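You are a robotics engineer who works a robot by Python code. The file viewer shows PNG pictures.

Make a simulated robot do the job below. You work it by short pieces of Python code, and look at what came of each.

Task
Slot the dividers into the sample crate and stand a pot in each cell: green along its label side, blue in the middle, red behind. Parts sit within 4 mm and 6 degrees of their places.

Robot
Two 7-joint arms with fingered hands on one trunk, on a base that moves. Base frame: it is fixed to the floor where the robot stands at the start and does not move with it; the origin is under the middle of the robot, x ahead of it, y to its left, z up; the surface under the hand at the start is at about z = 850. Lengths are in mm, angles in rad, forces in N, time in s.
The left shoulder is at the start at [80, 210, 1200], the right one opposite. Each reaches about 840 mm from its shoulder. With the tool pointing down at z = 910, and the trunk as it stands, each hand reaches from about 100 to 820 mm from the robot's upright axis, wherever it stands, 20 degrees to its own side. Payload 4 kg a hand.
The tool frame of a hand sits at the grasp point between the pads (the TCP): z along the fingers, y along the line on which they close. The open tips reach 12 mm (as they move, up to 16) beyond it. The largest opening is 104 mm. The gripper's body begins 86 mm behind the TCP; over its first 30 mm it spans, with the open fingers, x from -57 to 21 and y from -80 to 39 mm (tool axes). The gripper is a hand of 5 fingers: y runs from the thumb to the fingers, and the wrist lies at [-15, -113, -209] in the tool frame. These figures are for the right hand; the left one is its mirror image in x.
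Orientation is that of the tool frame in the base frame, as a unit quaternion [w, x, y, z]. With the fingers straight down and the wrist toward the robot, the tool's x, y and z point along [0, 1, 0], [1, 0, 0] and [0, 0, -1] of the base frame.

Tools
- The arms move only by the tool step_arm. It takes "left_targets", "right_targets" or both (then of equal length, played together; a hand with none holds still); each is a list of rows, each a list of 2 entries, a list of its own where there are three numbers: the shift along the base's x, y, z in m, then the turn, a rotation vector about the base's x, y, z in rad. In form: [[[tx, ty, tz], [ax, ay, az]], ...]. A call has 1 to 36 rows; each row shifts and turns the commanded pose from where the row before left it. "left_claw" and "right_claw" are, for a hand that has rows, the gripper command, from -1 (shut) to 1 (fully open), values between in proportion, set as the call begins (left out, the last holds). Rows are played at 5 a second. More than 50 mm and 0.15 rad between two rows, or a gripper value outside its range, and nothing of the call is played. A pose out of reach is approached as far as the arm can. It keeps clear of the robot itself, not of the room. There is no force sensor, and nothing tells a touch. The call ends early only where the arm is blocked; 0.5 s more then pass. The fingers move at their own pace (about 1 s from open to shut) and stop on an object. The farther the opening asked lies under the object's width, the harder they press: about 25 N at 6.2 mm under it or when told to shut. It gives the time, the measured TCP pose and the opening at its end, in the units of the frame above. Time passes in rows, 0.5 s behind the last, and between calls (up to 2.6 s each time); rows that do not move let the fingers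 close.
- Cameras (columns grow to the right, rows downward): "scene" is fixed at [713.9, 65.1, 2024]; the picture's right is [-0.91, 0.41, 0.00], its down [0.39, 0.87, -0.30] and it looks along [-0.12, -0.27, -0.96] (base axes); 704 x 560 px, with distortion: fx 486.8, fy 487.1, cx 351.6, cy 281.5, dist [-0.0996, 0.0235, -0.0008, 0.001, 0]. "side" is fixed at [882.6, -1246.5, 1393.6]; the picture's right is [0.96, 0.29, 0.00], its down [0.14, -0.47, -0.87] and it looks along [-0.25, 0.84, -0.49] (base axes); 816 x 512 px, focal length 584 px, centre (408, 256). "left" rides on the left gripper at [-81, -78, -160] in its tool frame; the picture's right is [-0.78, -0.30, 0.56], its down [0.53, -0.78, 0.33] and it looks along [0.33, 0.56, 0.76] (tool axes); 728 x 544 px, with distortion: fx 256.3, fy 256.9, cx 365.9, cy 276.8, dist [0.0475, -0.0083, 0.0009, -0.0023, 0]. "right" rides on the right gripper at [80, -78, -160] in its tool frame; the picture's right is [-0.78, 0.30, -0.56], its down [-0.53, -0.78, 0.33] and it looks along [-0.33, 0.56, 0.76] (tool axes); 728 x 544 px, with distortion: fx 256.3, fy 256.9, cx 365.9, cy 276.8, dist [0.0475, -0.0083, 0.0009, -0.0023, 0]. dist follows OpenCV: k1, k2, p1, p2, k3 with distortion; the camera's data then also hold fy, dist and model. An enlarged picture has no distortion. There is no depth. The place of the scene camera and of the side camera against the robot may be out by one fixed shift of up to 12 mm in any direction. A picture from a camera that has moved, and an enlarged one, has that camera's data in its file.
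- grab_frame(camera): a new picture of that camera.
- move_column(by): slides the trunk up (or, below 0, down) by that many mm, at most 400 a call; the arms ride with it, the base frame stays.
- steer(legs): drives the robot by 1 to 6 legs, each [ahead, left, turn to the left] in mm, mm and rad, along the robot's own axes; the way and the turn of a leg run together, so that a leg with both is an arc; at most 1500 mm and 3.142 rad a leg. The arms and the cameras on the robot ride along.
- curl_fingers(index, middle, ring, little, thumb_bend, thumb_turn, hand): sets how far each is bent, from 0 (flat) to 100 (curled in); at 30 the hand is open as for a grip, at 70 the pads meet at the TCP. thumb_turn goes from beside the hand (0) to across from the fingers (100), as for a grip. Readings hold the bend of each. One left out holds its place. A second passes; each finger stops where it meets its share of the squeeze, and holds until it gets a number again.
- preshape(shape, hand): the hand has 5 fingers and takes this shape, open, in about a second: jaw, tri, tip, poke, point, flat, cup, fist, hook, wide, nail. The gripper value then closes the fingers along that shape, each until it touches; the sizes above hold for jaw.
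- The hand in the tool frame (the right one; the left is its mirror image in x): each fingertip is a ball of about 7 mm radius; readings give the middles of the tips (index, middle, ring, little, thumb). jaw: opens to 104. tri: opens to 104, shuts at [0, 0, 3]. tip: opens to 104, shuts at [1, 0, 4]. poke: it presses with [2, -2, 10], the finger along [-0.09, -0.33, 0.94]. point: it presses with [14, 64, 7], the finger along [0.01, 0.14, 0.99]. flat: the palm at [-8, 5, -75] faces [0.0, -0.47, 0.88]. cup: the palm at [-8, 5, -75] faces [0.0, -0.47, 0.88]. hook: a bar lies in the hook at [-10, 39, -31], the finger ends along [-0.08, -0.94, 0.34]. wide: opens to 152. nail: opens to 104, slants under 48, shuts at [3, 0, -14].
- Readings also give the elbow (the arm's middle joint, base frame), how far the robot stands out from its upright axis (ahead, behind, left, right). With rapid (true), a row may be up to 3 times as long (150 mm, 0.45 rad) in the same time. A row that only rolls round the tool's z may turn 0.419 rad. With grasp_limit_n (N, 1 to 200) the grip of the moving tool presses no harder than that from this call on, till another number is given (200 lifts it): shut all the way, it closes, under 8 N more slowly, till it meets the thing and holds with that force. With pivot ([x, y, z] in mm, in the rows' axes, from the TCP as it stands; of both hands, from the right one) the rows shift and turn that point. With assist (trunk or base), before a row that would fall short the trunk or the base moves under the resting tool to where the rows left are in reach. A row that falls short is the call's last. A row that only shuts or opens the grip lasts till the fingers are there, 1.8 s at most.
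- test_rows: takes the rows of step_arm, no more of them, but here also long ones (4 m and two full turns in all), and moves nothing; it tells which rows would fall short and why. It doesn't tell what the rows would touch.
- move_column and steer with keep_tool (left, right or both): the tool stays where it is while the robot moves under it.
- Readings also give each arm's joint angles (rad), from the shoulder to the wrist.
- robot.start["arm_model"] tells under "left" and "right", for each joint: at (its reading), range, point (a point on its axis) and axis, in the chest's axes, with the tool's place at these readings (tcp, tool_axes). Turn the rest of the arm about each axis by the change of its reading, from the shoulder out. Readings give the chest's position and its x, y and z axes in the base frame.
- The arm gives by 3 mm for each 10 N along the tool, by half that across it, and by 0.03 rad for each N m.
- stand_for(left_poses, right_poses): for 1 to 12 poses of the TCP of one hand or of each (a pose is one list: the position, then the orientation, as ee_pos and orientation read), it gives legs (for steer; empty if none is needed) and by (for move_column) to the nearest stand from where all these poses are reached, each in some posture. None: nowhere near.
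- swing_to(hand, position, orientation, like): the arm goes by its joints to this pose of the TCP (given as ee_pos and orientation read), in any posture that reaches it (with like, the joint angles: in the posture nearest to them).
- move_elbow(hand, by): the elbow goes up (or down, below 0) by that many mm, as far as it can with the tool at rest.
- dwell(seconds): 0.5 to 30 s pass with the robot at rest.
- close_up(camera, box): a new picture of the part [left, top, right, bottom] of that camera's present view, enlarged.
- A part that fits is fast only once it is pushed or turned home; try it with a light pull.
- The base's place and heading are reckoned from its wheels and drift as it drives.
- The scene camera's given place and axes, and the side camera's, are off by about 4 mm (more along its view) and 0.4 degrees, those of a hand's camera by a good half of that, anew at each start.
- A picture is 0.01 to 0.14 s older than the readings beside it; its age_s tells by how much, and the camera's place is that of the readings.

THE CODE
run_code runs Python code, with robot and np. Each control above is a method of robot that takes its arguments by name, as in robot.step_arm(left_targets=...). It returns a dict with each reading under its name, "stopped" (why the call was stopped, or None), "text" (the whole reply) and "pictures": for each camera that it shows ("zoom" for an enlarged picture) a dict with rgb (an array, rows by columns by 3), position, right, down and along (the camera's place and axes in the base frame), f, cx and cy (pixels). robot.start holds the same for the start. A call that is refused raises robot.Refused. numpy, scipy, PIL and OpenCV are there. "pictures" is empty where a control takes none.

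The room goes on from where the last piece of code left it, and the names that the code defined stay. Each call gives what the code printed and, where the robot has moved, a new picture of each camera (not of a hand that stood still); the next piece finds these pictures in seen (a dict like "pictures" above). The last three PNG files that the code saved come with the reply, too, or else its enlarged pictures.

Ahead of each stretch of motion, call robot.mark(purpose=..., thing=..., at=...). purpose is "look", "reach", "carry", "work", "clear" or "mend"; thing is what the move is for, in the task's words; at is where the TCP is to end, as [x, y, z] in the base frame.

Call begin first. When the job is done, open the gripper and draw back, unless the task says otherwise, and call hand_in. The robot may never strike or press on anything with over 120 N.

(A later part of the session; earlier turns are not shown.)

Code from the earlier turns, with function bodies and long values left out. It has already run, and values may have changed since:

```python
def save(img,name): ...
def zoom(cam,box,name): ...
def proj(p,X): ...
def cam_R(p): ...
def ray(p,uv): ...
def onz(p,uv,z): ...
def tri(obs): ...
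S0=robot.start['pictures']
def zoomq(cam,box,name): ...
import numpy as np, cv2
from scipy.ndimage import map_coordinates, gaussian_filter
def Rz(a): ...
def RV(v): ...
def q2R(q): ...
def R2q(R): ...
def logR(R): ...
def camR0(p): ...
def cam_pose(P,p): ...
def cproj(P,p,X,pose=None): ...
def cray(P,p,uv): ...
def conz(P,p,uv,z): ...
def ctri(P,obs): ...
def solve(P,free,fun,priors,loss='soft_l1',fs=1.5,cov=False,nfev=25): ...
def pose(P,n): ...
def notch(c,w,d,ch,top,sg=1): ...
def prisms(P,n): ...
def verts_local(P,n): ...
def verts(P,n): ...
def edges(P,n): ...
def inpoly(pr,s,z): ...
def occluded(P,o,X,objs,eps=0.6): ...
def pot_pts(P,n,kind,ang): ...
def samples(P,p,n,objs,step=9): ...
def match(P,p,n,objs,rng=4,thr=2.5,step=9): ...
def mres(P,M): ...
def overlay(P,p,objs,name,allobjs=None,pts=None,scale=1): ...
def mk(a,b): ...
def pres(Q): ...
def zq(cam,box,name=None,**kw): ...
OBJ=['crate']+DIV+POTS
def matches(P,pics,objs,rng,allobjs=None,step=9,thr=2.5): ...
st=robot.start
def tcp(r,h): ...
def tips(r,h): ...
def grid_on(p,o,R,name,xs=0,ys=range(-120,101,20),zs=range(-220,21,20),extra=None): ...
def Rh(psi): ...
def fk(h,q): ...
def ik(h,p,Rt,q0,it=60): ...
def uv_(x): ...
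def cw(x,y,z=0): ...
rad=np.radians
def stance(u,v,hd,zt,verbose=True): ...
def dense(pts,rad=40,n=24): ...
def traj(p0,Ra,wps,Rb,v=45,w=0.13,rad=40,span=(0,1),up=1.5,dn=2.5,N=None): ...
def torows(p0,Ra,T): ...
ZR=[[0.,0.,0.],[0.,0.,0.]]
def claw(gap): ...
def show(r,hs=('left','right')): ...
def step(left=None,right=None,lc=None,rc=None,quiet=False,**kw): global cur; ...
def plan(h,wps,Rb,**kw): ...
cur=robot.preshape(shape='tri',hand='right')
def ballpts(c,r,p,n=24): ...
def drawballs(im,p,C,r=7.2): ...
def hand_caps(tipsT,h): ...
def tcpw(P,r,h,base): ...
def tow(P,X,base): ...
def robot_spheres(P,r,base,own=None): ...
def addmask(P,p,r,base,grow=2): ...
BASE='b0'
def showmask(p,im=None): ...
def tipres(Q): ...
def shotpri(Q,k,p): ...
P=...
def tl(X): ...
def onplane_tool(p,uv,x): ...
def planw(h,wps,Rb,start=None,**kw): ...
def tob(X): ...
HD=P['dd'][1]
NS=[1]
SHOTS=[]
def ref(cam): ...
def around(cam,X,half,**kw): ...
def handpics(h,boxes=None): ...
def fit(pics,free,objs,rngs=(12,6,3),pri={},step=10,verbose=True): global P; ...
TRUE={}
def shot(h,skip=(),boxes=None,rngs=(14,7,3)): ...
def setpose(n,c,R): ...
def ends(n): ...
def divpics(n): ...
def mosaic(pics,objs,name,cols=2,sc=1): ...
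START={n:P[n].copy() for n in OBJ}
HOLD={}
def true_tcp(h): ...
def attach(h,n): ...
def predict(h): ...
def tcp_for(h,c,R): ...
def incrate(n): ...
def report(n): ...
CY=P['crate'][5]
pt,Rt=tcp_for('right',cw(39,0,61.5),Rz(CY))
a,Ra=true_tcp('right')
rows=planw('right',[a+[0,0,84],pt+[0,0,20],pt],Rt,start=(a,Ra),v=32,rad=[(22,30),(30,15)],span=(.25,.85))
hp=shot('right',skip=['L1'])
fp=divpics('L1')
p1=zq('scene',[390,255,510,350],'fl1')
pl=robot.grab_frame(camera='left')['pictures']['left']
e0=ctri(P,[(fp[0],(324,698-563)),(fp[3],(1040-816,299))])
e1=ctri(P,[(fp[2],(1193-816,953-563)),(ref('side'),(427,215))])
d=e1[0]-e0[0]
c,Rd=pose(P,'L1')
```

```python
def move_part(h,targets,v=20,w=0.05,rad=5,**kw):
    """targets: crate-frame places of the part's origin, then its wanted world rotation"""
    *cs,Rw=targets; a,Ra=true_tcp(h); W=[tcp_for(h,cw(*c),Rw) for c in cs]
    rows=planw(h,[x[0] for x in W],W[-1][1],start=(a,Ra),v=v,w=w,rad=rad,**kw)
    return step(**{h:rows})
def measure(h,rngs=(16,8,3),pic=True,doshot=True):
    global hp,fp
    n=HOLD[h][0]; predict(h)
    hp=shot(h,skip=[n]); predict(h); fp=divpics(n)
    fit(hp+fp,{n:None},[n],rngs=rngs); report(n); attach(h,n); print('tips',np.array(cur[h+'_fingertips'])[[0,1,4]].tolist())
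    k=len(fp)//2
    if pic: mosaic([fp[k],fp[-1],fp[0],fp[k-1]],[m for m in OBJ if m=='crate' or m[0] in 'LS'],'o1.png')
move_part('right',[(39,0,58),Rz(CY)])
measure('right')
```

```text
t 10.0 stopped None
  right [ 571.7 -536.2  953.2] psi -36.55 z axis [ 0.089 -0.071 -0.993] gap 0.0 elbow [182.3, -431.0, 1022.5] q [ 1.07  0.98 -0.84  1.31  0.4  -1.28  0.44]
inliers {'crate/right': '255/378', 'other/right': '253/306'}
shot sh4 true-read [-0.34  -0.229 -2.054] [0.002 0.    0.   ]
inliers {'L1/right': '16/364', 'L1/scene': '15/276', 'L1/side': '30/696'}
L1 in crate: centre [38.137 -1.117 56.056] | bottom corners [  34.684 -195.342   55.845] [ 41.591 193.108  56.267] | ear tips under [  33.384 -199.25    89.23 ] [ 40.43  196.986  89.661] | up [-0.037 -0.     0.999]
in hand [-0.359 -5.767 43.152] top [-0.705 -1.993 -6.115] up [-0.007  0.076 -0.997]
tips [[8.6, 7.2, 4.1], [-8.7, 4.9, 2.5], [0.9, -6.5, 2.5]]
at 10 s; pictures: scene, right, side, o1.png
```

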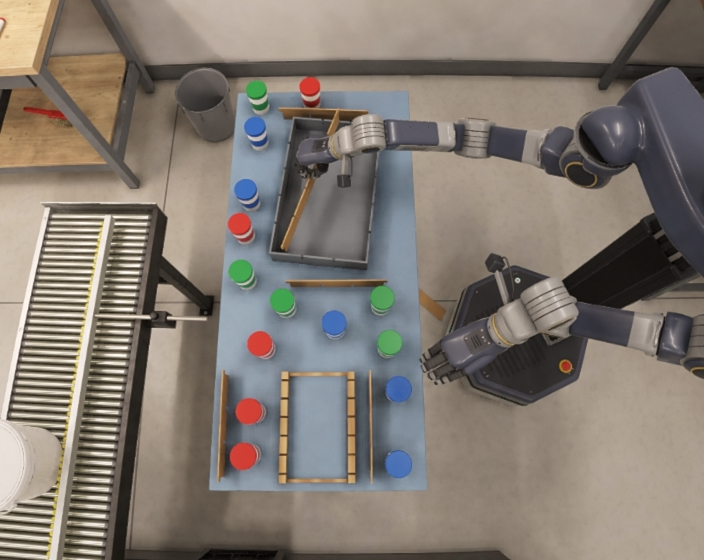

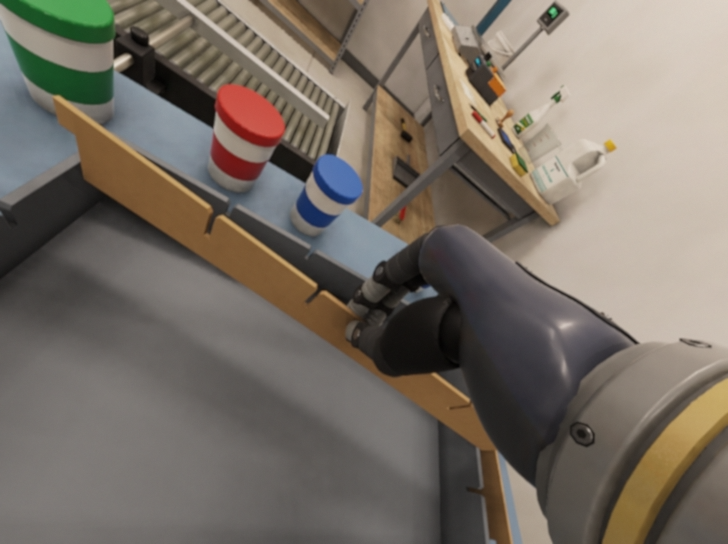

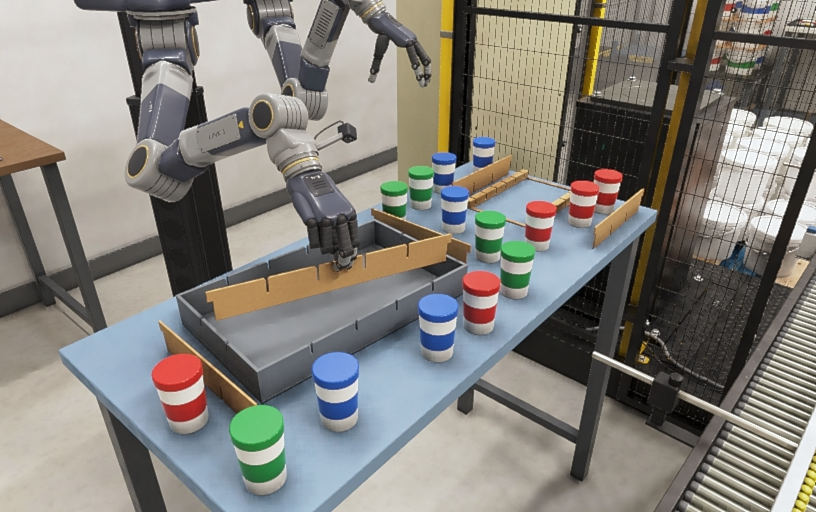

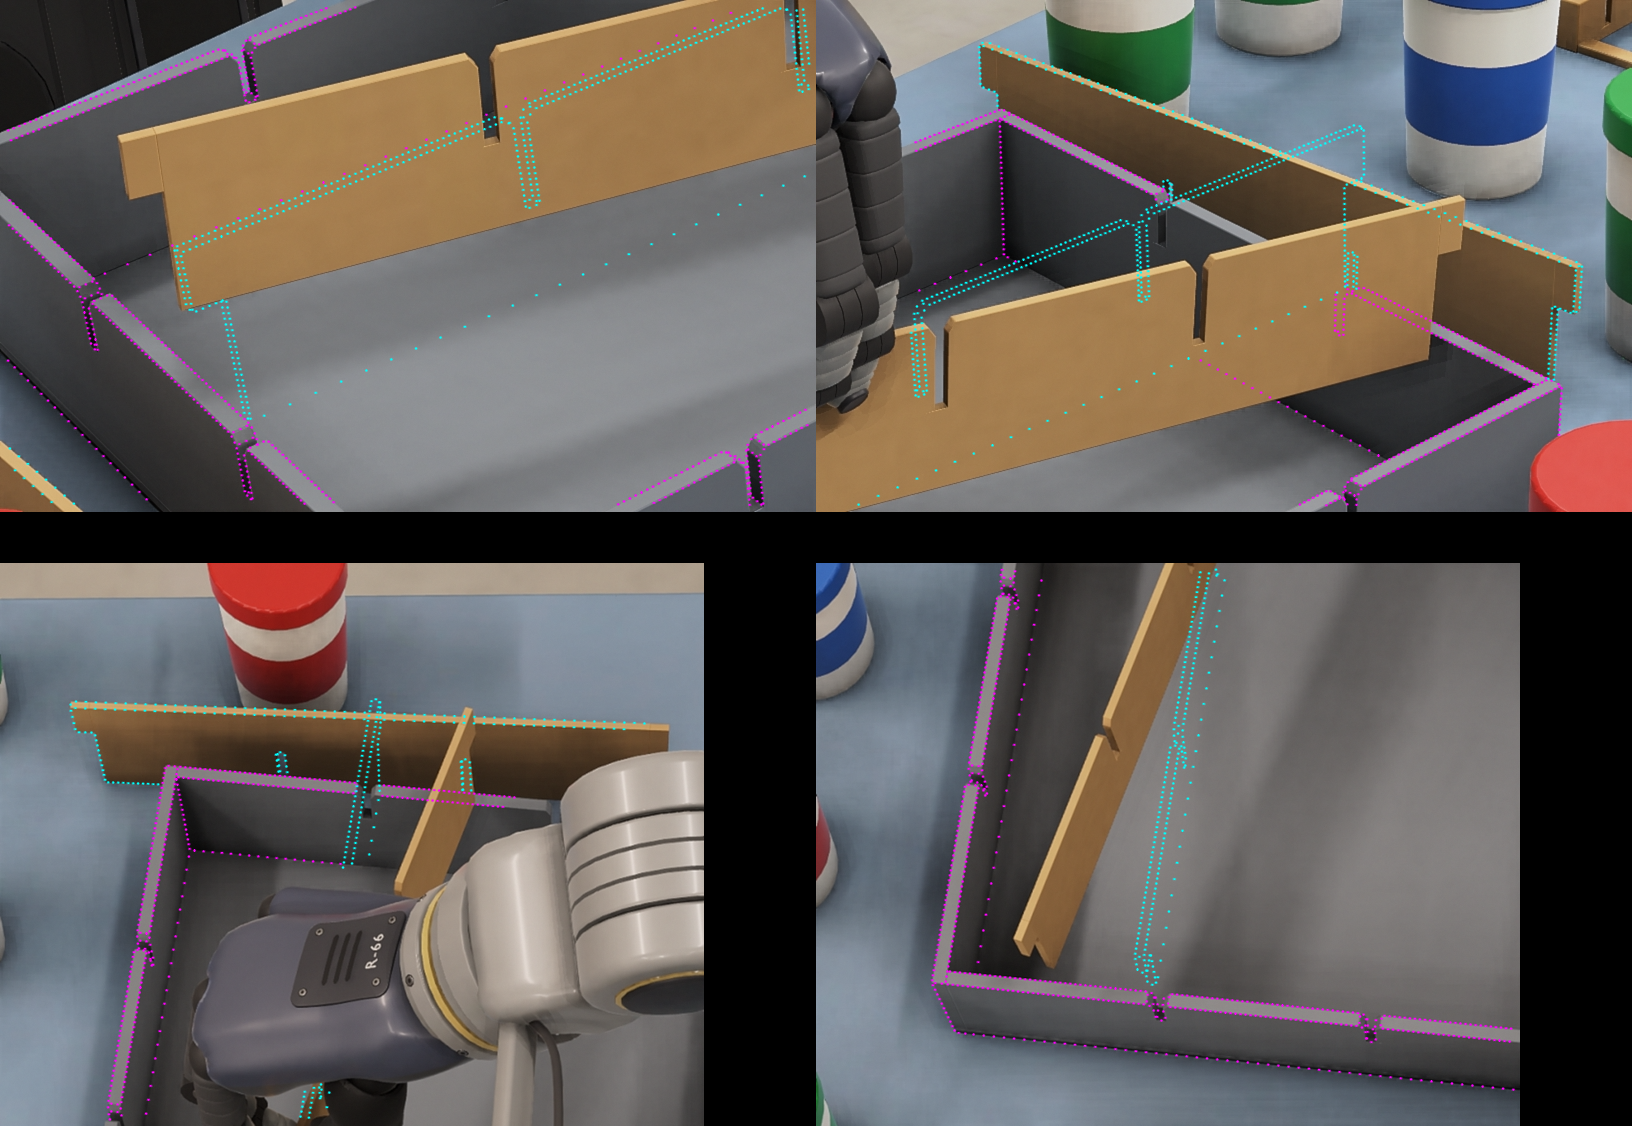

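```python
def wood(p):
    if '_w' not in p:
        hsv=cv2.cvtColor(p['rgb'],cv2.COLOR_RGB2HSV); m=(hsv[...,0]>=9)&(hsv[...,0]<=24)&(hsv[...,1]>95)&(hsv[...,2]>35)
        p['_w']=cv2.distanceTransform((~m).astype(np.uint8),cv2.DIST_L2,3)
    return p['_w']
from scipy.optimize import minimize
def coarse(n,pics,piv,yaws=np.radians(np.arange(-24,25,2.)),tilts=(-.1,0,.1)):
    c0,Ra=pose(P,n); b=P['ld' if n[0]=='L' else 'sd'][1]
    G=np.array([[0,y,z] for y in np.linspace(-b+1,b-1,36) for z in(1,HD/2,HD-1)])
    cps=[cam_pose(P,p) for p in pics]
    def ps(x):
        D=Ra@RV(x[:3])@Ra.T; return piv+D@(c0-piv)+Ra@np.array(x[3:])*100,D@Ra
    def cost(x):
        c,R=ps(x); X=G@R.T+c; tot=0;k=0
        for p,cp in zip(pics,cps):
            U=cproj(P,p,X,cp); Hh,W=p['rgb'].shape[:2]; ok=(U[:,0]>0)&(U[:,0]<W-1)&(U[:,1]>0)&(U[:,1]<Hh-1); U=U[ok]
            if 'mask' in p: U=U[~p['mask'][U[:,1].astype(int),U[:,0].astype(int)]]
            tot+=np.minimum(map_coordinates(wood(p),[U[:,1],U[:,0]],order=1),25).sum(); k+=len(U)
        return tot/max(k,1)+20*np.sum(np.array(x[3:])**2)
    best=min(([0,t,y,0,0,0] for y in yaws for t in tilts),key=cost)
    res=minimize(cost,best,method='Nelder-Mead',options=dict(initial_simplex=np.array(best)+np.vstack([np.zeros(6),np.eye(6)*.025]),maxfev=500,xatol=1e-3,fatol=1e-3))
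    setpose(n,*ps(res.x)); return res.fun
def measure(h,rngs=(10,5,3),pic=True,search=True):
    global hp,fp
    n=HOLD[h][0]; predict(h)
    keep=OBJ[:]; OBJ.remove(n); hp=shot(h); OBJ[:]=keep
    predict(h); fp=divpics(n)
    if search: print('coarse %.2f'%coarse(n,hp+fp,true_tcp(h)[0]))
    fit(hp+fp,{n:None},[n],rngs=rngs); report(n); attach(h,n); print('yaw in hand %.1f'%np.degrees(np.arctan2(-HOLD[h][2][1,1],HOLD[h][2][0,1])),'tips',np.array(cur[h+'_fingertips'])[[0,1,4]].tolist(),cur[h+'_bend'])
    k=len(fp)//2
    if pic: mosaic([fp[k],fp[-1],fp[0],fp[k-1]],[m for m in OBJ if m=='crate' or m[0] in 'LS'],'o1.png',sc=.75)
measure('right')
for i in range(2):
    cur=robot.dwell(seconds=0.5); print('t',cur['clock']); measure('right')
```

```text
inliers {'crate/right': '292/420', 'other/right': '255/305'}
shot sh5 true-read [-0.332 -0.196 -2.07 ] [ 0.001  0.    -0.   ]
coarse 0.22
inliers {'L1/right': '274/412', 'L1/scene': '225/277', 'L1/side': '385/671'}
L1 in crate: centre [37.12  -2.118 57.744] | bottom corners [  -5.966 -191.43    64.052] [ 80.206 187.194  51.435] | ear tips under [  -5.36  -194.447   97.55 ] [ 82.539 191.767  84.679] | up [0.044 0.023 0.999]
in hand [-1.486 -6.474 41.359] top [-0.255  1.133 -7.448] up [ 0.025  0.154 -0.988]
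yaw in hand -6.4 tips [[8.6, 7.2, 4.1], [-8.7, 4.9, 2.5], [0.9, -6.5, 2.5]] [70.0, 71.0, 100.0, 100.0, 70.0, 100.0]
t 10.5
inliers {'crate/right': '294/418', 'other/right': '262/305'}
shot sh6 true-read [-0.319 -0.059 -2.124] [ 0.001  0.    -0.   ]
coarse 0.29
inliers {'L1/right': '253/410', 'L1/scene': '183/286', 'L1/side': '451/660'}
L1 in crate: centre [37.14  -2.21  57.335] | bottom corners [  -5.005 -191.723   63.945] [ 79.285 187.304  50.724] | ear tips under [  -4.542 -194.649   97.453] [ 81.437 191.976  83.966] | up [0.039 0.026 0.999]
in hand [-1.815 -6.105 41.359] top [-0.445  1.172 -7.495] up [ 0.028  0.147 -0.989]
yaw in hand -6.3 tips [[8.6, 7.2, 4.1], [-7.3, 5.1, 2.6], [0.9, -6.5, 2.5]] [70.0, 71.0, 100.0, 100.0, 70.0, 100.0]
t 11.0
inliers {'crate/right': '255/423', 'other/right': '246/306'}
shot sh7 true-read [ 0.462 -0.464 -0.64 ] [ 0.001  0.001 -0.   ]
coarse 0.09
inliers {'L1/right': '314/439', 'L1/scene': '208/275', 'L1/side': '358/653'}
L1 in crate: centre [40.258 -2.104 57.841] | bottom corners [ -32.529 -181.749   70.681] [113.044 177.542  45.001] | ear tips under [ -33.804 -183.042  104.27 ] [114.686 183.451  78.076] | up [0.005 0.069 0.998]
in hand [-1.127 -4.719 43.201] top [ 2.173  0.665 -5.806] up [ 0.067  0.109 -0.992]
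yaw in hand -15.6 tips [[2.4, 7.1, 4.8], [-10.2, 4.2, 3.0], [0.7, -5.7, 2.1]] [70.0, 71.0, 100.0, 100.0, 70.0, 100.0]
at 11 s; pictures: scene, side, o1.png
```

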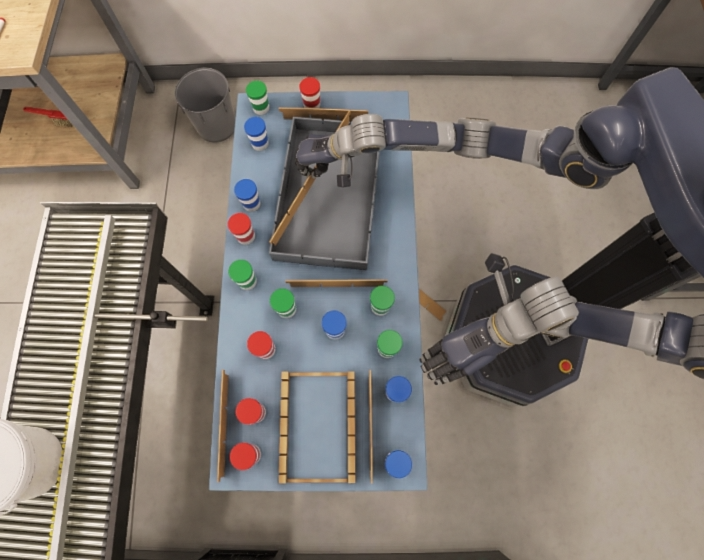

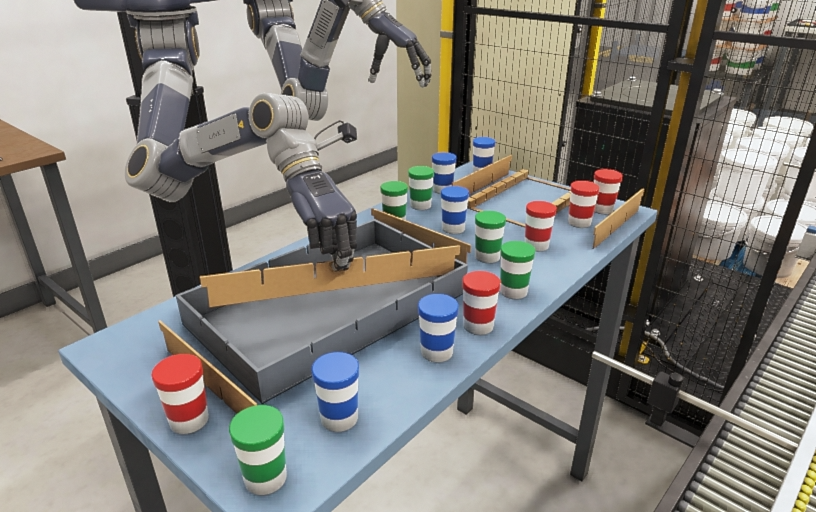

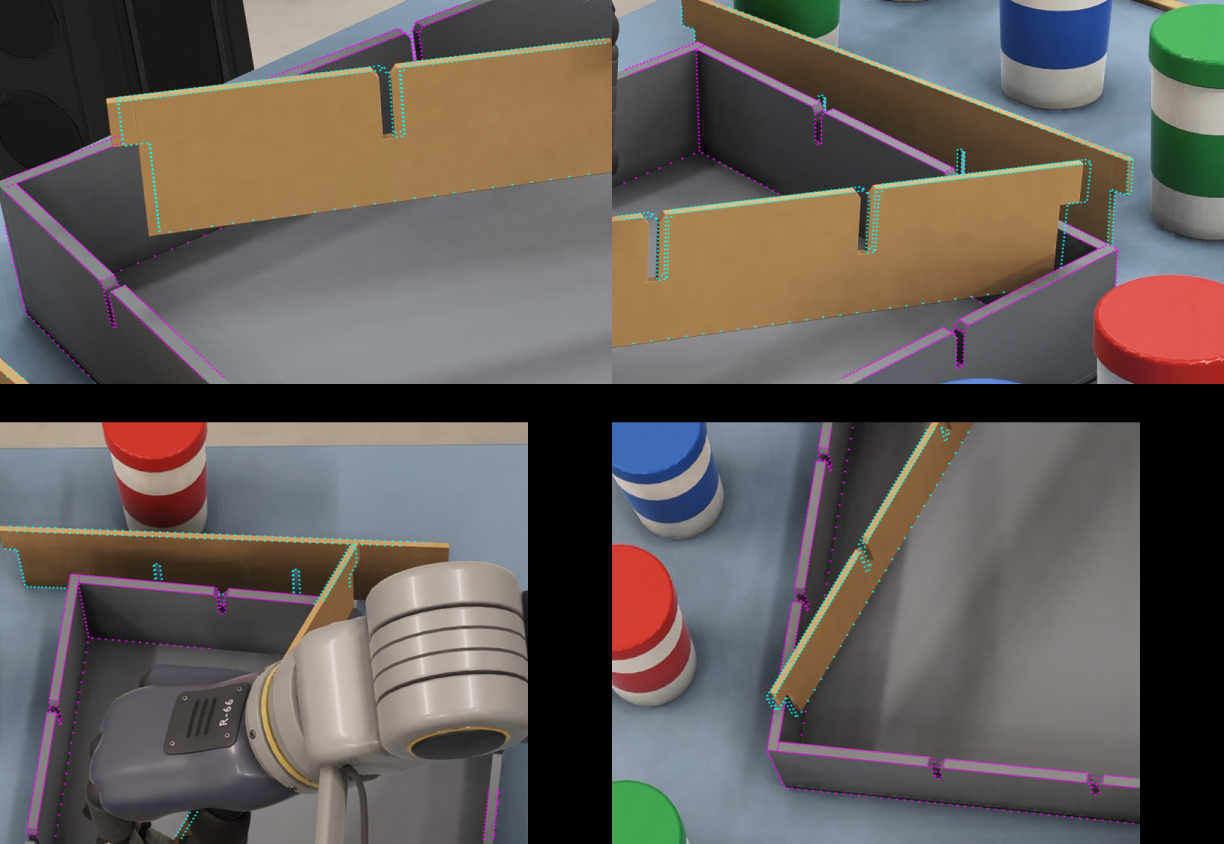

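```python
def move_part(h,targets,v=20,w=0.05,rad=5,lim=None,**kw):
    *cs,Rw=targets; a,Ra=true_tcp(h); W=[tcp_for(h,cw(*c),Rw) for c in cs]
    rows=planw(h,[x[0] for x in W],W[-1][1],start=(a,Ra),v=v,w=w,rad=rad,**kw)
    return step(**{h:rows},**({'grasp_limit_n':lim} if lim else {}))
robot.mark(purpose='mend',thing='long divider',at=tob(cw(25,0,80)))
move_part('right',[(25,0,36),Rz(CY-rad(14))],lim=6)
measure('right')
```

```text
t 12.6 stopped None
  right [ 559.6 -529.6  934.8] psi -28.61 z axis [ 0.134  0.001 -0.991] gap 0.5 elbow [158.1, -424.9, 1001.4] q [ 1.16  0.9  -0.82  1.34  0.56 -1.19  0.23]
inliers {'crate/right': '325/422', 'other/right': '241/287'}
shot sh8 true-read [ 0.395 -0.813 -1.008] [ 0.002  0.    -0.001]
coarse 0.59
inliers {'L1/right': '287/386', 'L1/scene': '247/301', 'L1/side': '370/659'}
L1 in crate: centre [27.72  -2.151 38.495] | bottom corners [  22.937 -195.631   55.167] [ 32.502 191.329  21.823] | ear tips under [  20.241 -196.585   88.683] [ 29.998 198.131  54.671] | up [-0.078  0.087  0.993]
in hand [-3.812 -3.59  43.453] top [ 3.913 -1.583 -5.31 ] up [ 0.156  0.041 -0.987]
yaw in hand -2.6 tips [[9.1, 7.0, 4.1], [-8.9, 5.9, 3.7], [0.4, -6.9, 3.4]] [70.0, 70.0, 100.0, 100.0, 71.0, 100.0]
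at 13 s; pictures: scene, right, side, o1.png
```

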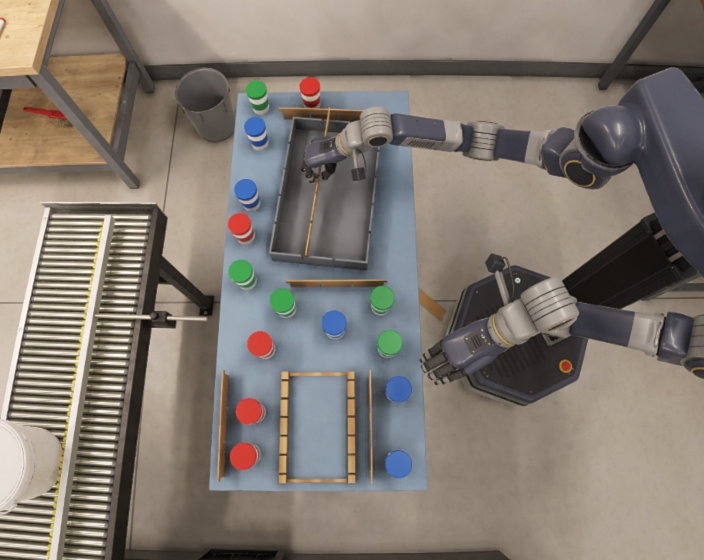

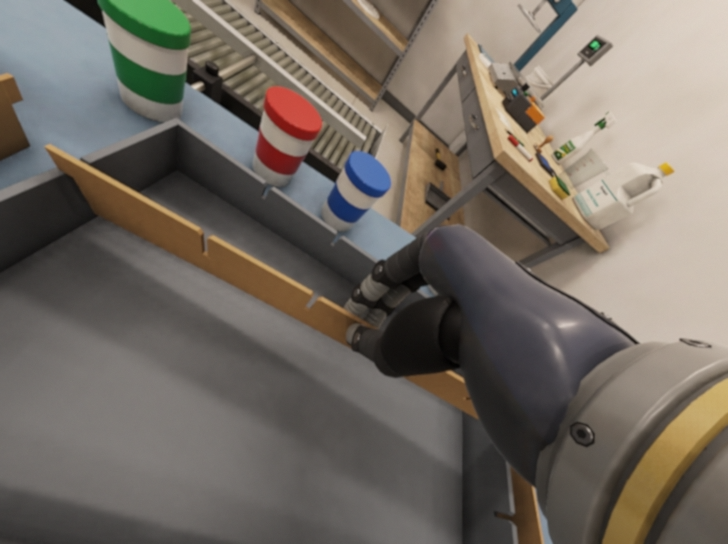

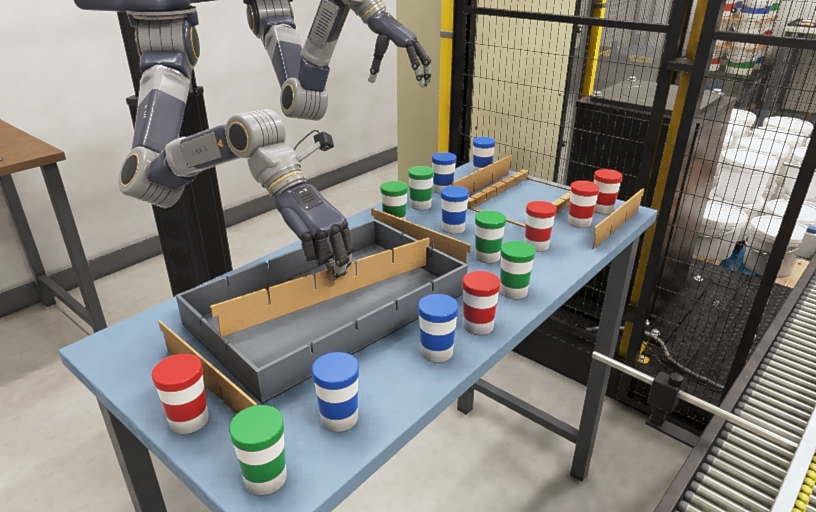

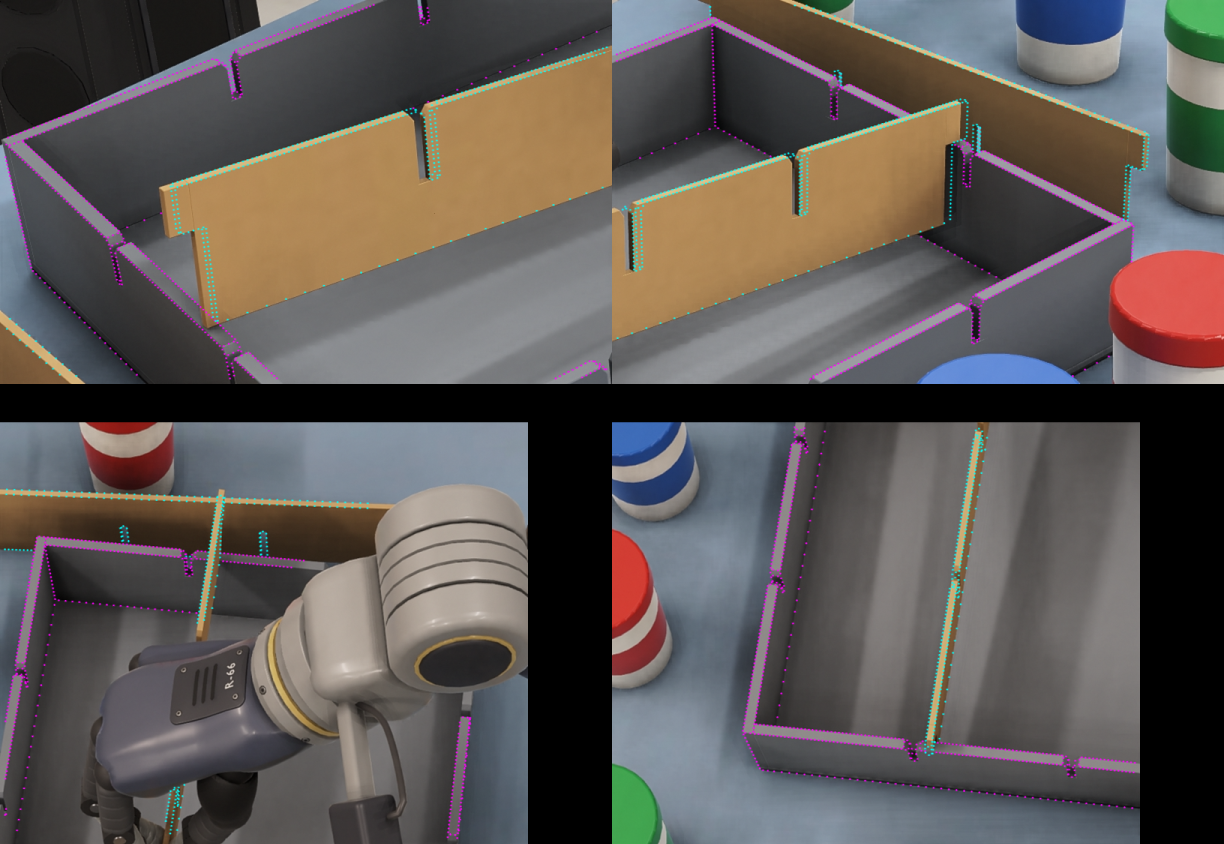

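```python
def score(n,pics,want=None):
    M=matches(P,pics,[n],2.5,step=7,allobjs=[m for m in OBJ if m=='crate' or m[0] in 'LS']); good=tot=0
    V=verts_local(P,n)
    for m in M:
        e=np.abs(mres(P,[m])); a,b,f=m['key']; d=V[b]-V[a]; vert=np.abs(d[:,2])>np.abs(d[:,1])+1
        good+=(np.exp(-0.5*(e/0.8)**2)*(vert if want=='v' else 1)).sum()
    return good
def scan(n,pics,offs=np.arange(-6,6.1,.75)):
    c,R=pose(P,n); s=[]
    for d in offs:
        setpose(n,c+R@[0,d,0],R); s.append(score(n,pics,'v'))
    d=offs[int(np.argmax(s))]; setpose(n,c+R@[0,d,0],R); return d,np.round(s).astype(int).tolist()
def refine(n,pics,rngs=(10,5)):
    fit(pics,{n:None},[n],rngs=rngs,verbose=False); print('scan',scan(n,pics)); fit(pics,{n:None},[n],rngs=(4,3,2.5),step=7)
def measure(h,rngs=(10,5),pic=True,search=True):
    global hp,fp
    n=HOLD[h][0]; predict(h)
    keep=OBJ[:]; OBJ.remove(n); hp=shot(h); OBJ[:]=keep
    predict(h); fp=divpics(n)
    if search: print('coarse %.2f'%coarse(n,hp+fp,true_tcp(h)[0]))
    refine(n,hp+fp,rngs); report(n); attach(h,n); print('yaw in hand %.1f'%np.degrees(np.arctan(-HOLD[h][2][1,1]/HOLD[h][2][0,1])),'tips',np.array(cur[h+'_fingertips'])[[0,1,4]].tolist(),cur[h+'_bend'])
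    k=len(fp)//2
    if pic: mosaic([fp[k],fp[-1],fp[0],fp[k-1]],[m for m in OBJ if m=='crate' or m[0] in 'LS'],'o1.png',sc=.75)
refine('L1',hp+fp); report('L1'); attach('right','L1')
mosaic([fp[3],fp[5],fp[0],hp[0]],['L1','crate'],'o1.png',sc=.75)
```

```text
scan (np.float64(-3.75), [67, 96, 65, 247, 98, 88, 77, 56, 104, 21, 17, 14, 18, 18, 20, 19, 22])
inliers {'L1/right': '453/494', 'L1/scene': '359/383', 'L1/side': '783/873'}
L1 in crate: centre [27.591 -5.749 38.814] | bottom corners [  22.818 -199.229   55.487] [ 32.365 187.731  22.142] | ear tips under [  20.15  -200.184   89.005] [ 29.888 194.532  54.993] | up [-0.077  0.087  0.993]
in hand [-7.374 -3.79  42.868] top [ 0.349 -1.742 -5.894] up [ 0.156  0.041 -0.987]
at 13 s; pictures: o1.png
```

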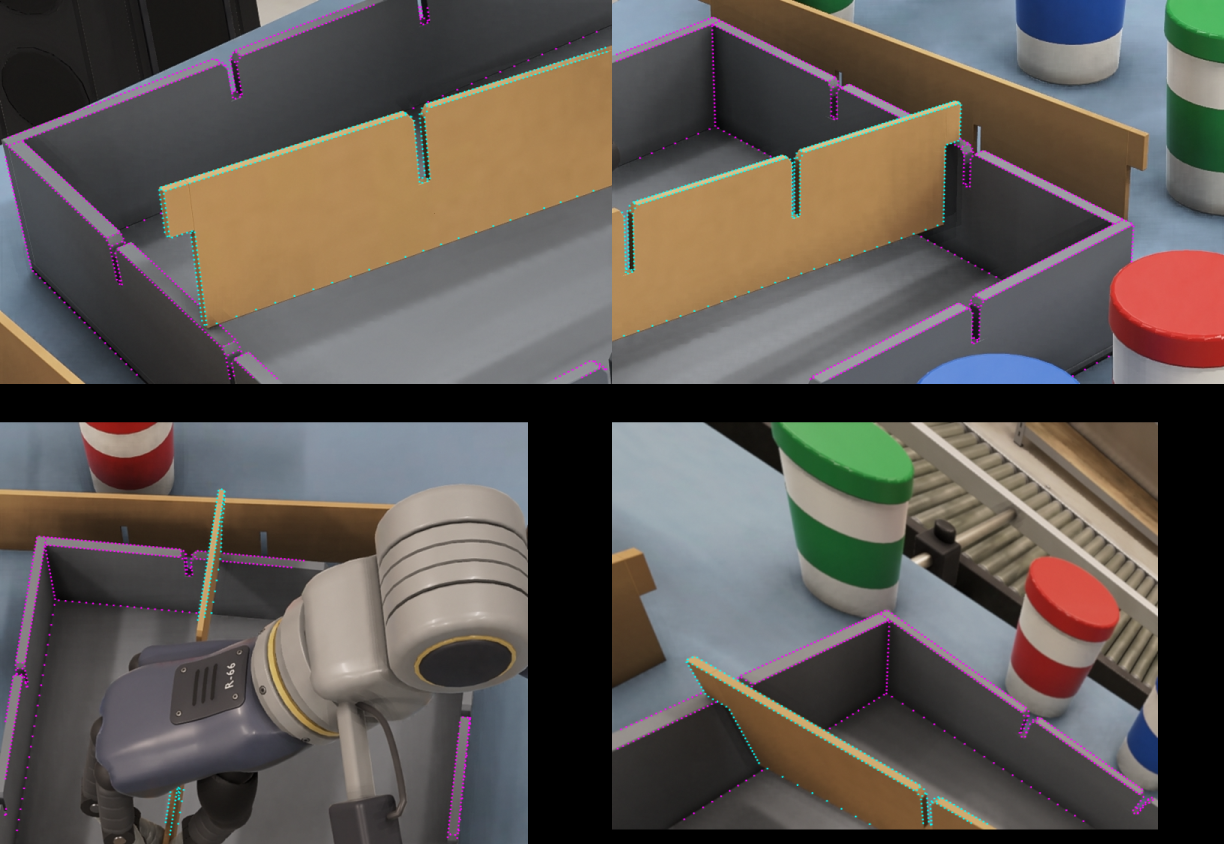

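```python
robot.mark(purpose='carry',thing='long divider',at=tob(cw(39,0,50)))
move_part('right',[(28,-5,46),(39,0,50),Rz(CY)@RV([-0.04,0,0])],v=10,w=0.03,span=(.2,1))
measure('right')
```

```text
t 14.1 stopped None
  right [ 573.  -534.4  943.1] psi -28.00 z axis [ 0.086  0.085 -0.993] gap 0.0 elbow [180.0, -431.4, 1025.8] q [ 1.09  1.   -0.77  1.19  0.66 -1.24  0.2 ]
inliers {'crate/right': '349/455', 'other/right': '282/325'}
shot sh9 true-read [ 0.478 -0.091 -0.73 ] [0.001 0.002 0.002]
coarse 0.46
scan (np.float64(-1.5), [30, 60, 42, 82, 92, 67, 122, 103, 114, 80, 49, 73, 51, 44, 24, 11, 18])
inliers {'L1/right': '176/494', 'L1/scene': '184/384', 'L1/side': '763/904'}
L1 in crate: centre [37.855 -0.112 46.554] | bottom corners [  44.997 -194.203   50.172] [ 30.712 193.978  42.936] | ear tips under [  45.376 -197.462   83.65 ] [ 30.804 198.5    76.268] | up [0.007 0.019 1.   ]
in hand [-7.122 -3.662 43.62 ] top [-0.497 -1.56  -5.301] up [ 0.134  0.043 -0.99 ]
yaw in hand -0.4 tips [[9.1, 7.0, 4.1], [-8.9, 5.9, 3.7], [-0.5, -7.6, 3.2]] [70.0, 70.0, 100.0, 100.0, 70.0, 100.0]
at 14 s; pictures: scene, right, side, o1.png
```

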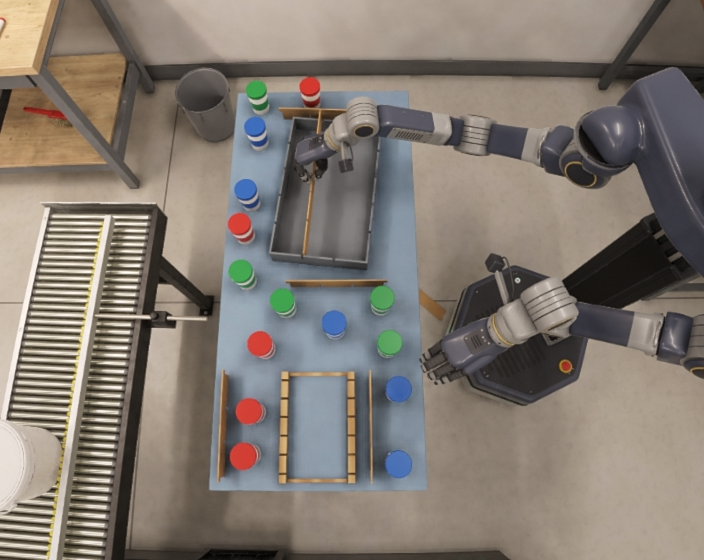

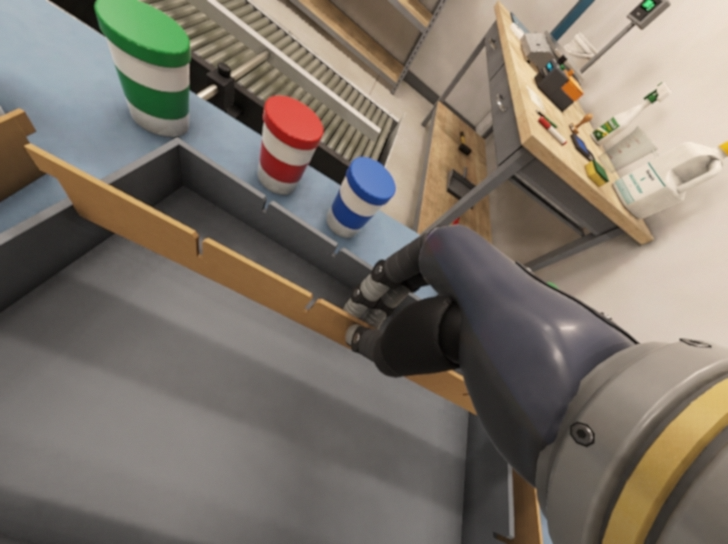

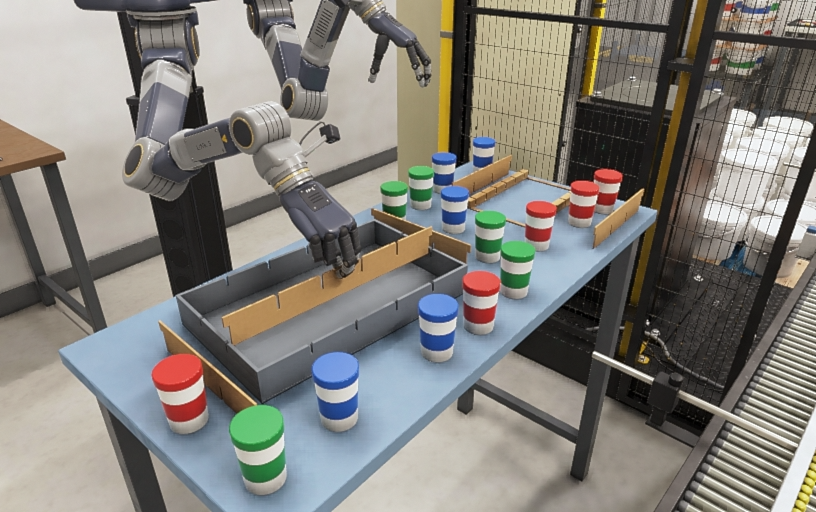

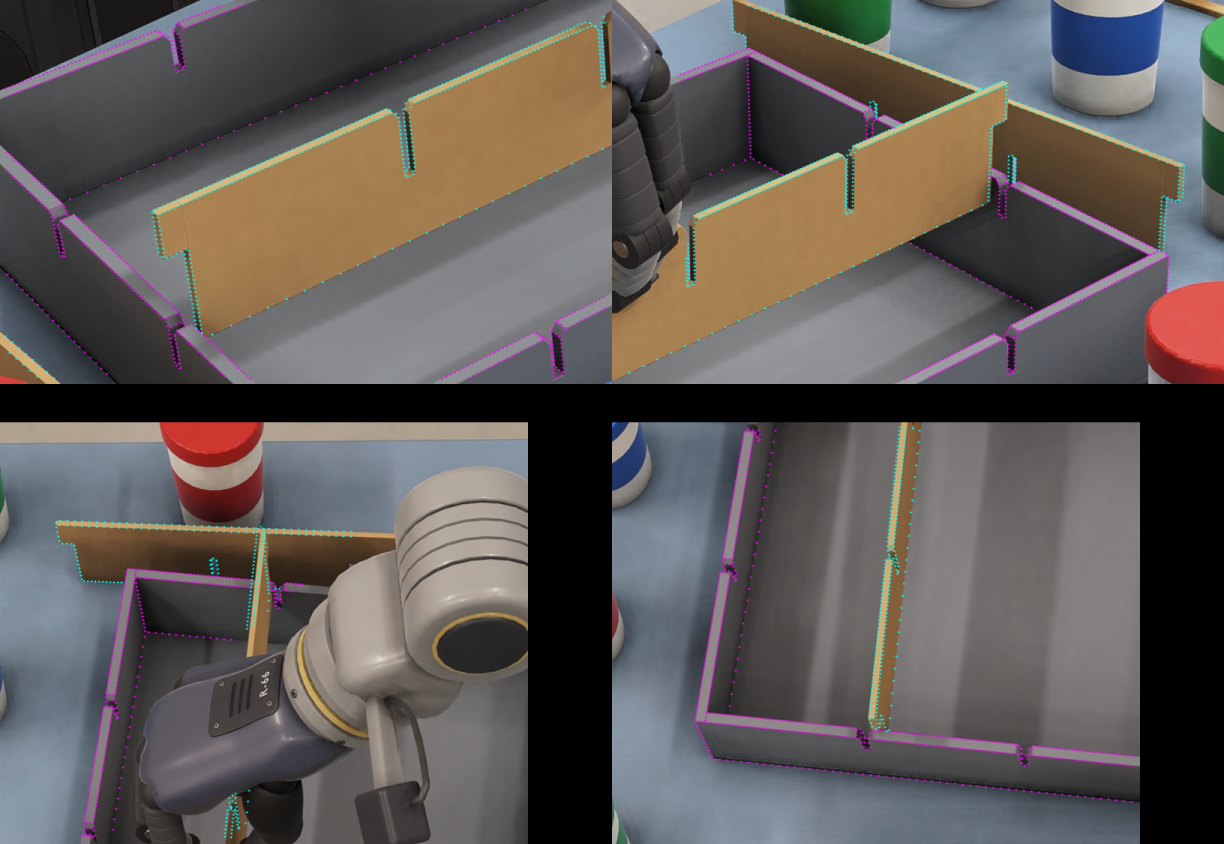

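```python
lib4=r'''
def objmask(P,p,n):
    V=verts(P,n); U=cproj(P,p,V); m=len(V)//2; im=np.zeros(p['rgb'].shape[:2],np.uint8); Ui=np.int32(np.clip(U,-1e5,1e5)*16)
    cv2.fillPoly(im,[Ui[:m]],1,shift=4); cv2.fillPoly(im,[Ui[m:]],1,shift=4)
    for i in range(m):
        j=(i+1)%m; cv2.fillPoly(im,[Ui[[i,j,m+j,m+i]]],1,shift=4)
    return im
def silmatch(P,p,n,objs,rng,step=7):
    key,U,N=samples(P,p,n,objs,step)
    if not len(U): return None
    if '_c' not in p:
        f=gaussian_filter(p['rgb'].astype(np.float32),(0.8,0.8,0)); p['_c']=np.clip((f[...,0]-f[...,2])/(f.sum(2)+20),0.0,0.28)*(f[...,1]>0.42*f[...,0])
    im=objmask(P,p,n); Hh,W=im.shape
    def ins(Q): return im[np.clip(np.rint(Q[:,1]).astype(int),0,Hh-1),np.clip(np.rint(Q[:,0]).astype(int),0,W-1)].astype(int)
    sg=ins(U+N*2.5)-ins(U-N*2.5); k=np.where(sg!=0)[0]
    if not len(k): return None
    key=tuple(v[k] for v in key); U=U[k]; N=N[k]*sg[k,None]
    s=np.arange(-rng-2,rng+2.01,0.5); Q=U[:,None]+N[:,None]*s[None,:,None]
    pr=map_coordinates(p['_c'],[Q[...,1],Q[...,0]],order=1,mode='nearest')
    g=pr[:,4:]-pr[:,:-4]; s=s[2:-2]
    pk=(g[:,1:-1]>=g[:,:-2])&(g[:,1:-1]>=g[:,2:])&(g[:,1:-1]>0.06)
    sc=np.where(pk,g[:,1:-1]*np.exp(-0.5*(s[1:-1]/(rng*0.8))**2),0); j=sc.argmax(1)+1; ok=sc.max(1)>0
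    if not ok.any(): return None
    return dict(p=p,n=n,key=tuple(v[ok] for v in key),q=(U+N*s[j][:,None])[ok],N=N[ok],tot=len(U))
'''
open('lib4.py','w').write(lib4); exec(lib4)
def refine(n,pics,rngs=(24,14,8,5)):
    global P
    occ=[m for m in OBJ if m=='crate' or m[0] in 'LS']
    for rng in rngs:
        M=[m for m in (silmatch(P,p,n,OBJ if rng==rngs[-1] else occ,rng) for p in pics) if m]
        P,r,sd=solve(P,{n:None},lambda Q:mres(Q,M),{},fs=rng/4,nfev=4)
    fit(pics,{n:None},[n],rngs=(3,2.5),step=7)
def measure(h,pic=True,search=True):
    global hp,fp
    n=HOLD[h][0]; predict(h)
    keep=OBJ[:]; OBJ.remove(n); hp=shot(h); OBJ[:]=keep
    predict(h); fp=divpics(n)
    if search: print('coarse %.2f'%coarse(n,hp+fp,true_tcp(h)[0]))
    refine(n,hp+fp); report(n); attach(h,n); print('yaw in hand %.1f'%np.degrees(np.arctan(-HOLD[h][2][1,1]/HOLD[h][2][0,1])),'tips',np.array(cur[h+'_fingertips'])[[0,1,4]].tolist(),cur[h+'_bend'])
    k=len(fp)//2
    if pic: mosaic([fp[k],fp[-1],fp[0],fp[k-1]],[m for m in OBJ if m=='crate' or m[0] in 'LS'],'o1.png',sc=.75)
refine('L1',hp+fp); report('L1'); attach('right','L1')
mosaic([fp[3],fp[5],fp[0],hp[0]],['L1','crate'],'o1.png',sc=.75); print([p['age_s'] for p in hp+fp])
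```

```text
inliers {'L1/right': '459/500', 'L1/scene': '251/379', 'L1/side': '788/912'}
L1 in crate: centre [37.249  0.547 46.364] | bottom corners [  43.38  -193.591   49.232] [ 31.118 194.685  43.496] | ear tips under [  43.952 -196.974   82.694] [ 31.443 199.084  76.844] | up [0.013 0.015 1.   ]
in hand [-6.461 -4.244 43.868] top [-0.032 -1.835 -5.065] up [ 0.13   0.049 -0.99 ]
[0.037, 0.037, 0.037, 0.037, 0.033, 0.033, 0.033, 0.026, 0.026, 0.026]
at 14 s; pictures: o1.png
```

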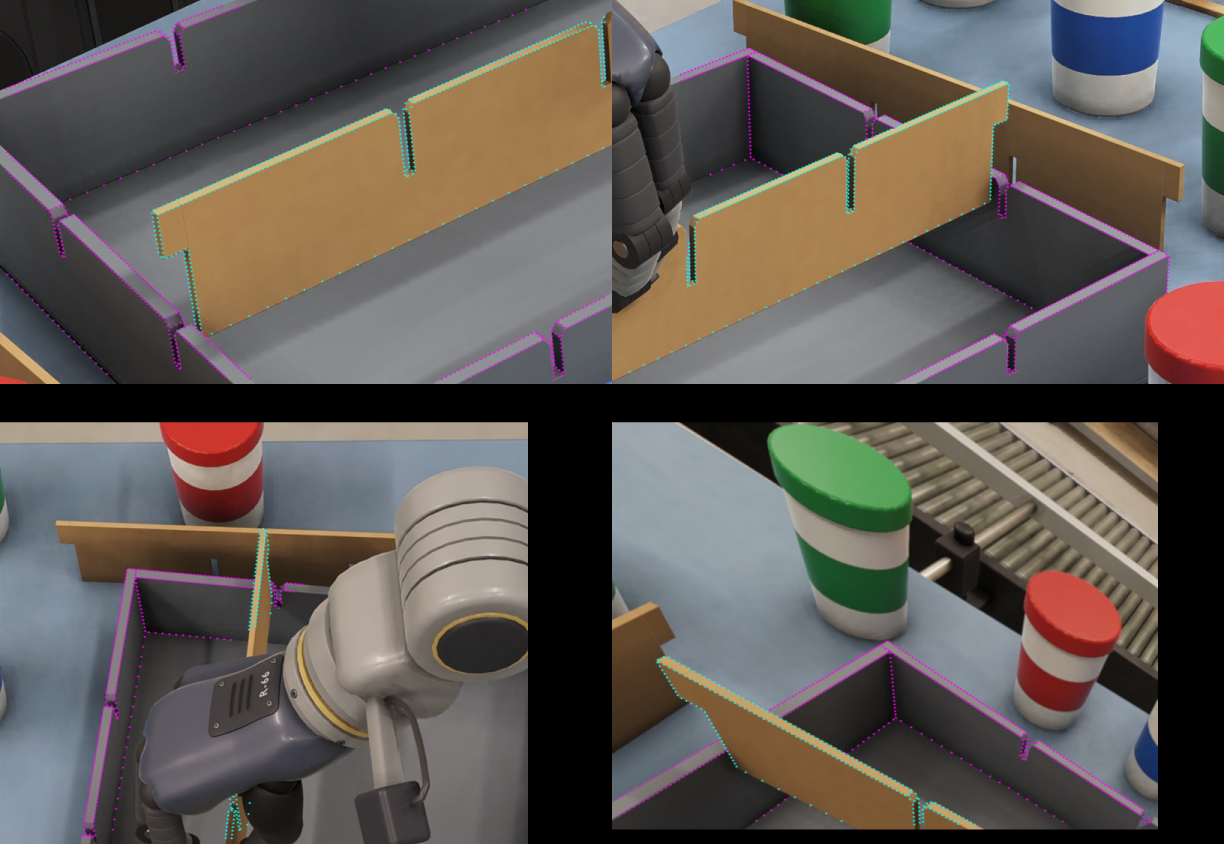

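```python
move_part('right',[(39,0,24.5),Rz(CY)],v=10,w=0.03)
measure('right',search=False)
```

```text
t 15.5 stopped None
  right [ 572.6 -534.7  922.5] psi -29.39 z axis [ 0.103  0.084 -0.991] gap 0.0 elbow [174.5, -426.9, 1012.8] q [ 1.09  0.95 -0.78  1.18  0.63 -1.18  0.21]
inliers {'crate/right': '314/379', 'other/right': '240/283'}
shot sh10 true-read [ 1.403 -0.898 -0.91 ] [ 0.002 -0.     0.002]
inliers {'L1/right': '458/496', 'L1/scene': '355/384', 'L1/side': '840/895'}
L1 in crate: centre [39.008  0.824 25.032] | bottom corners [  45.82  -193.274   21.165] [ 32.195 194.922  28.9  ] | ear tips under [  46.095 -197.825   54.493] [ 32.197 198.151  62.383] | up [ 0.004 -0.02   1.   ]
in hand [-6.092 -4.092 44.435] top [-0.86  -1.506 -4.632] up [ 0.106  0.052 -0.993]
yaw in hand 0.8 tips [[9.3, 5.7, 3.8], [-8.0, 6.8, 3.6], [0.2, -8.3, 2.3]] [70.0, 70.0, 100.0, 100.0, 70.0, 100.0]
at 15 s; pictures: scene, right, side, o1.png
```

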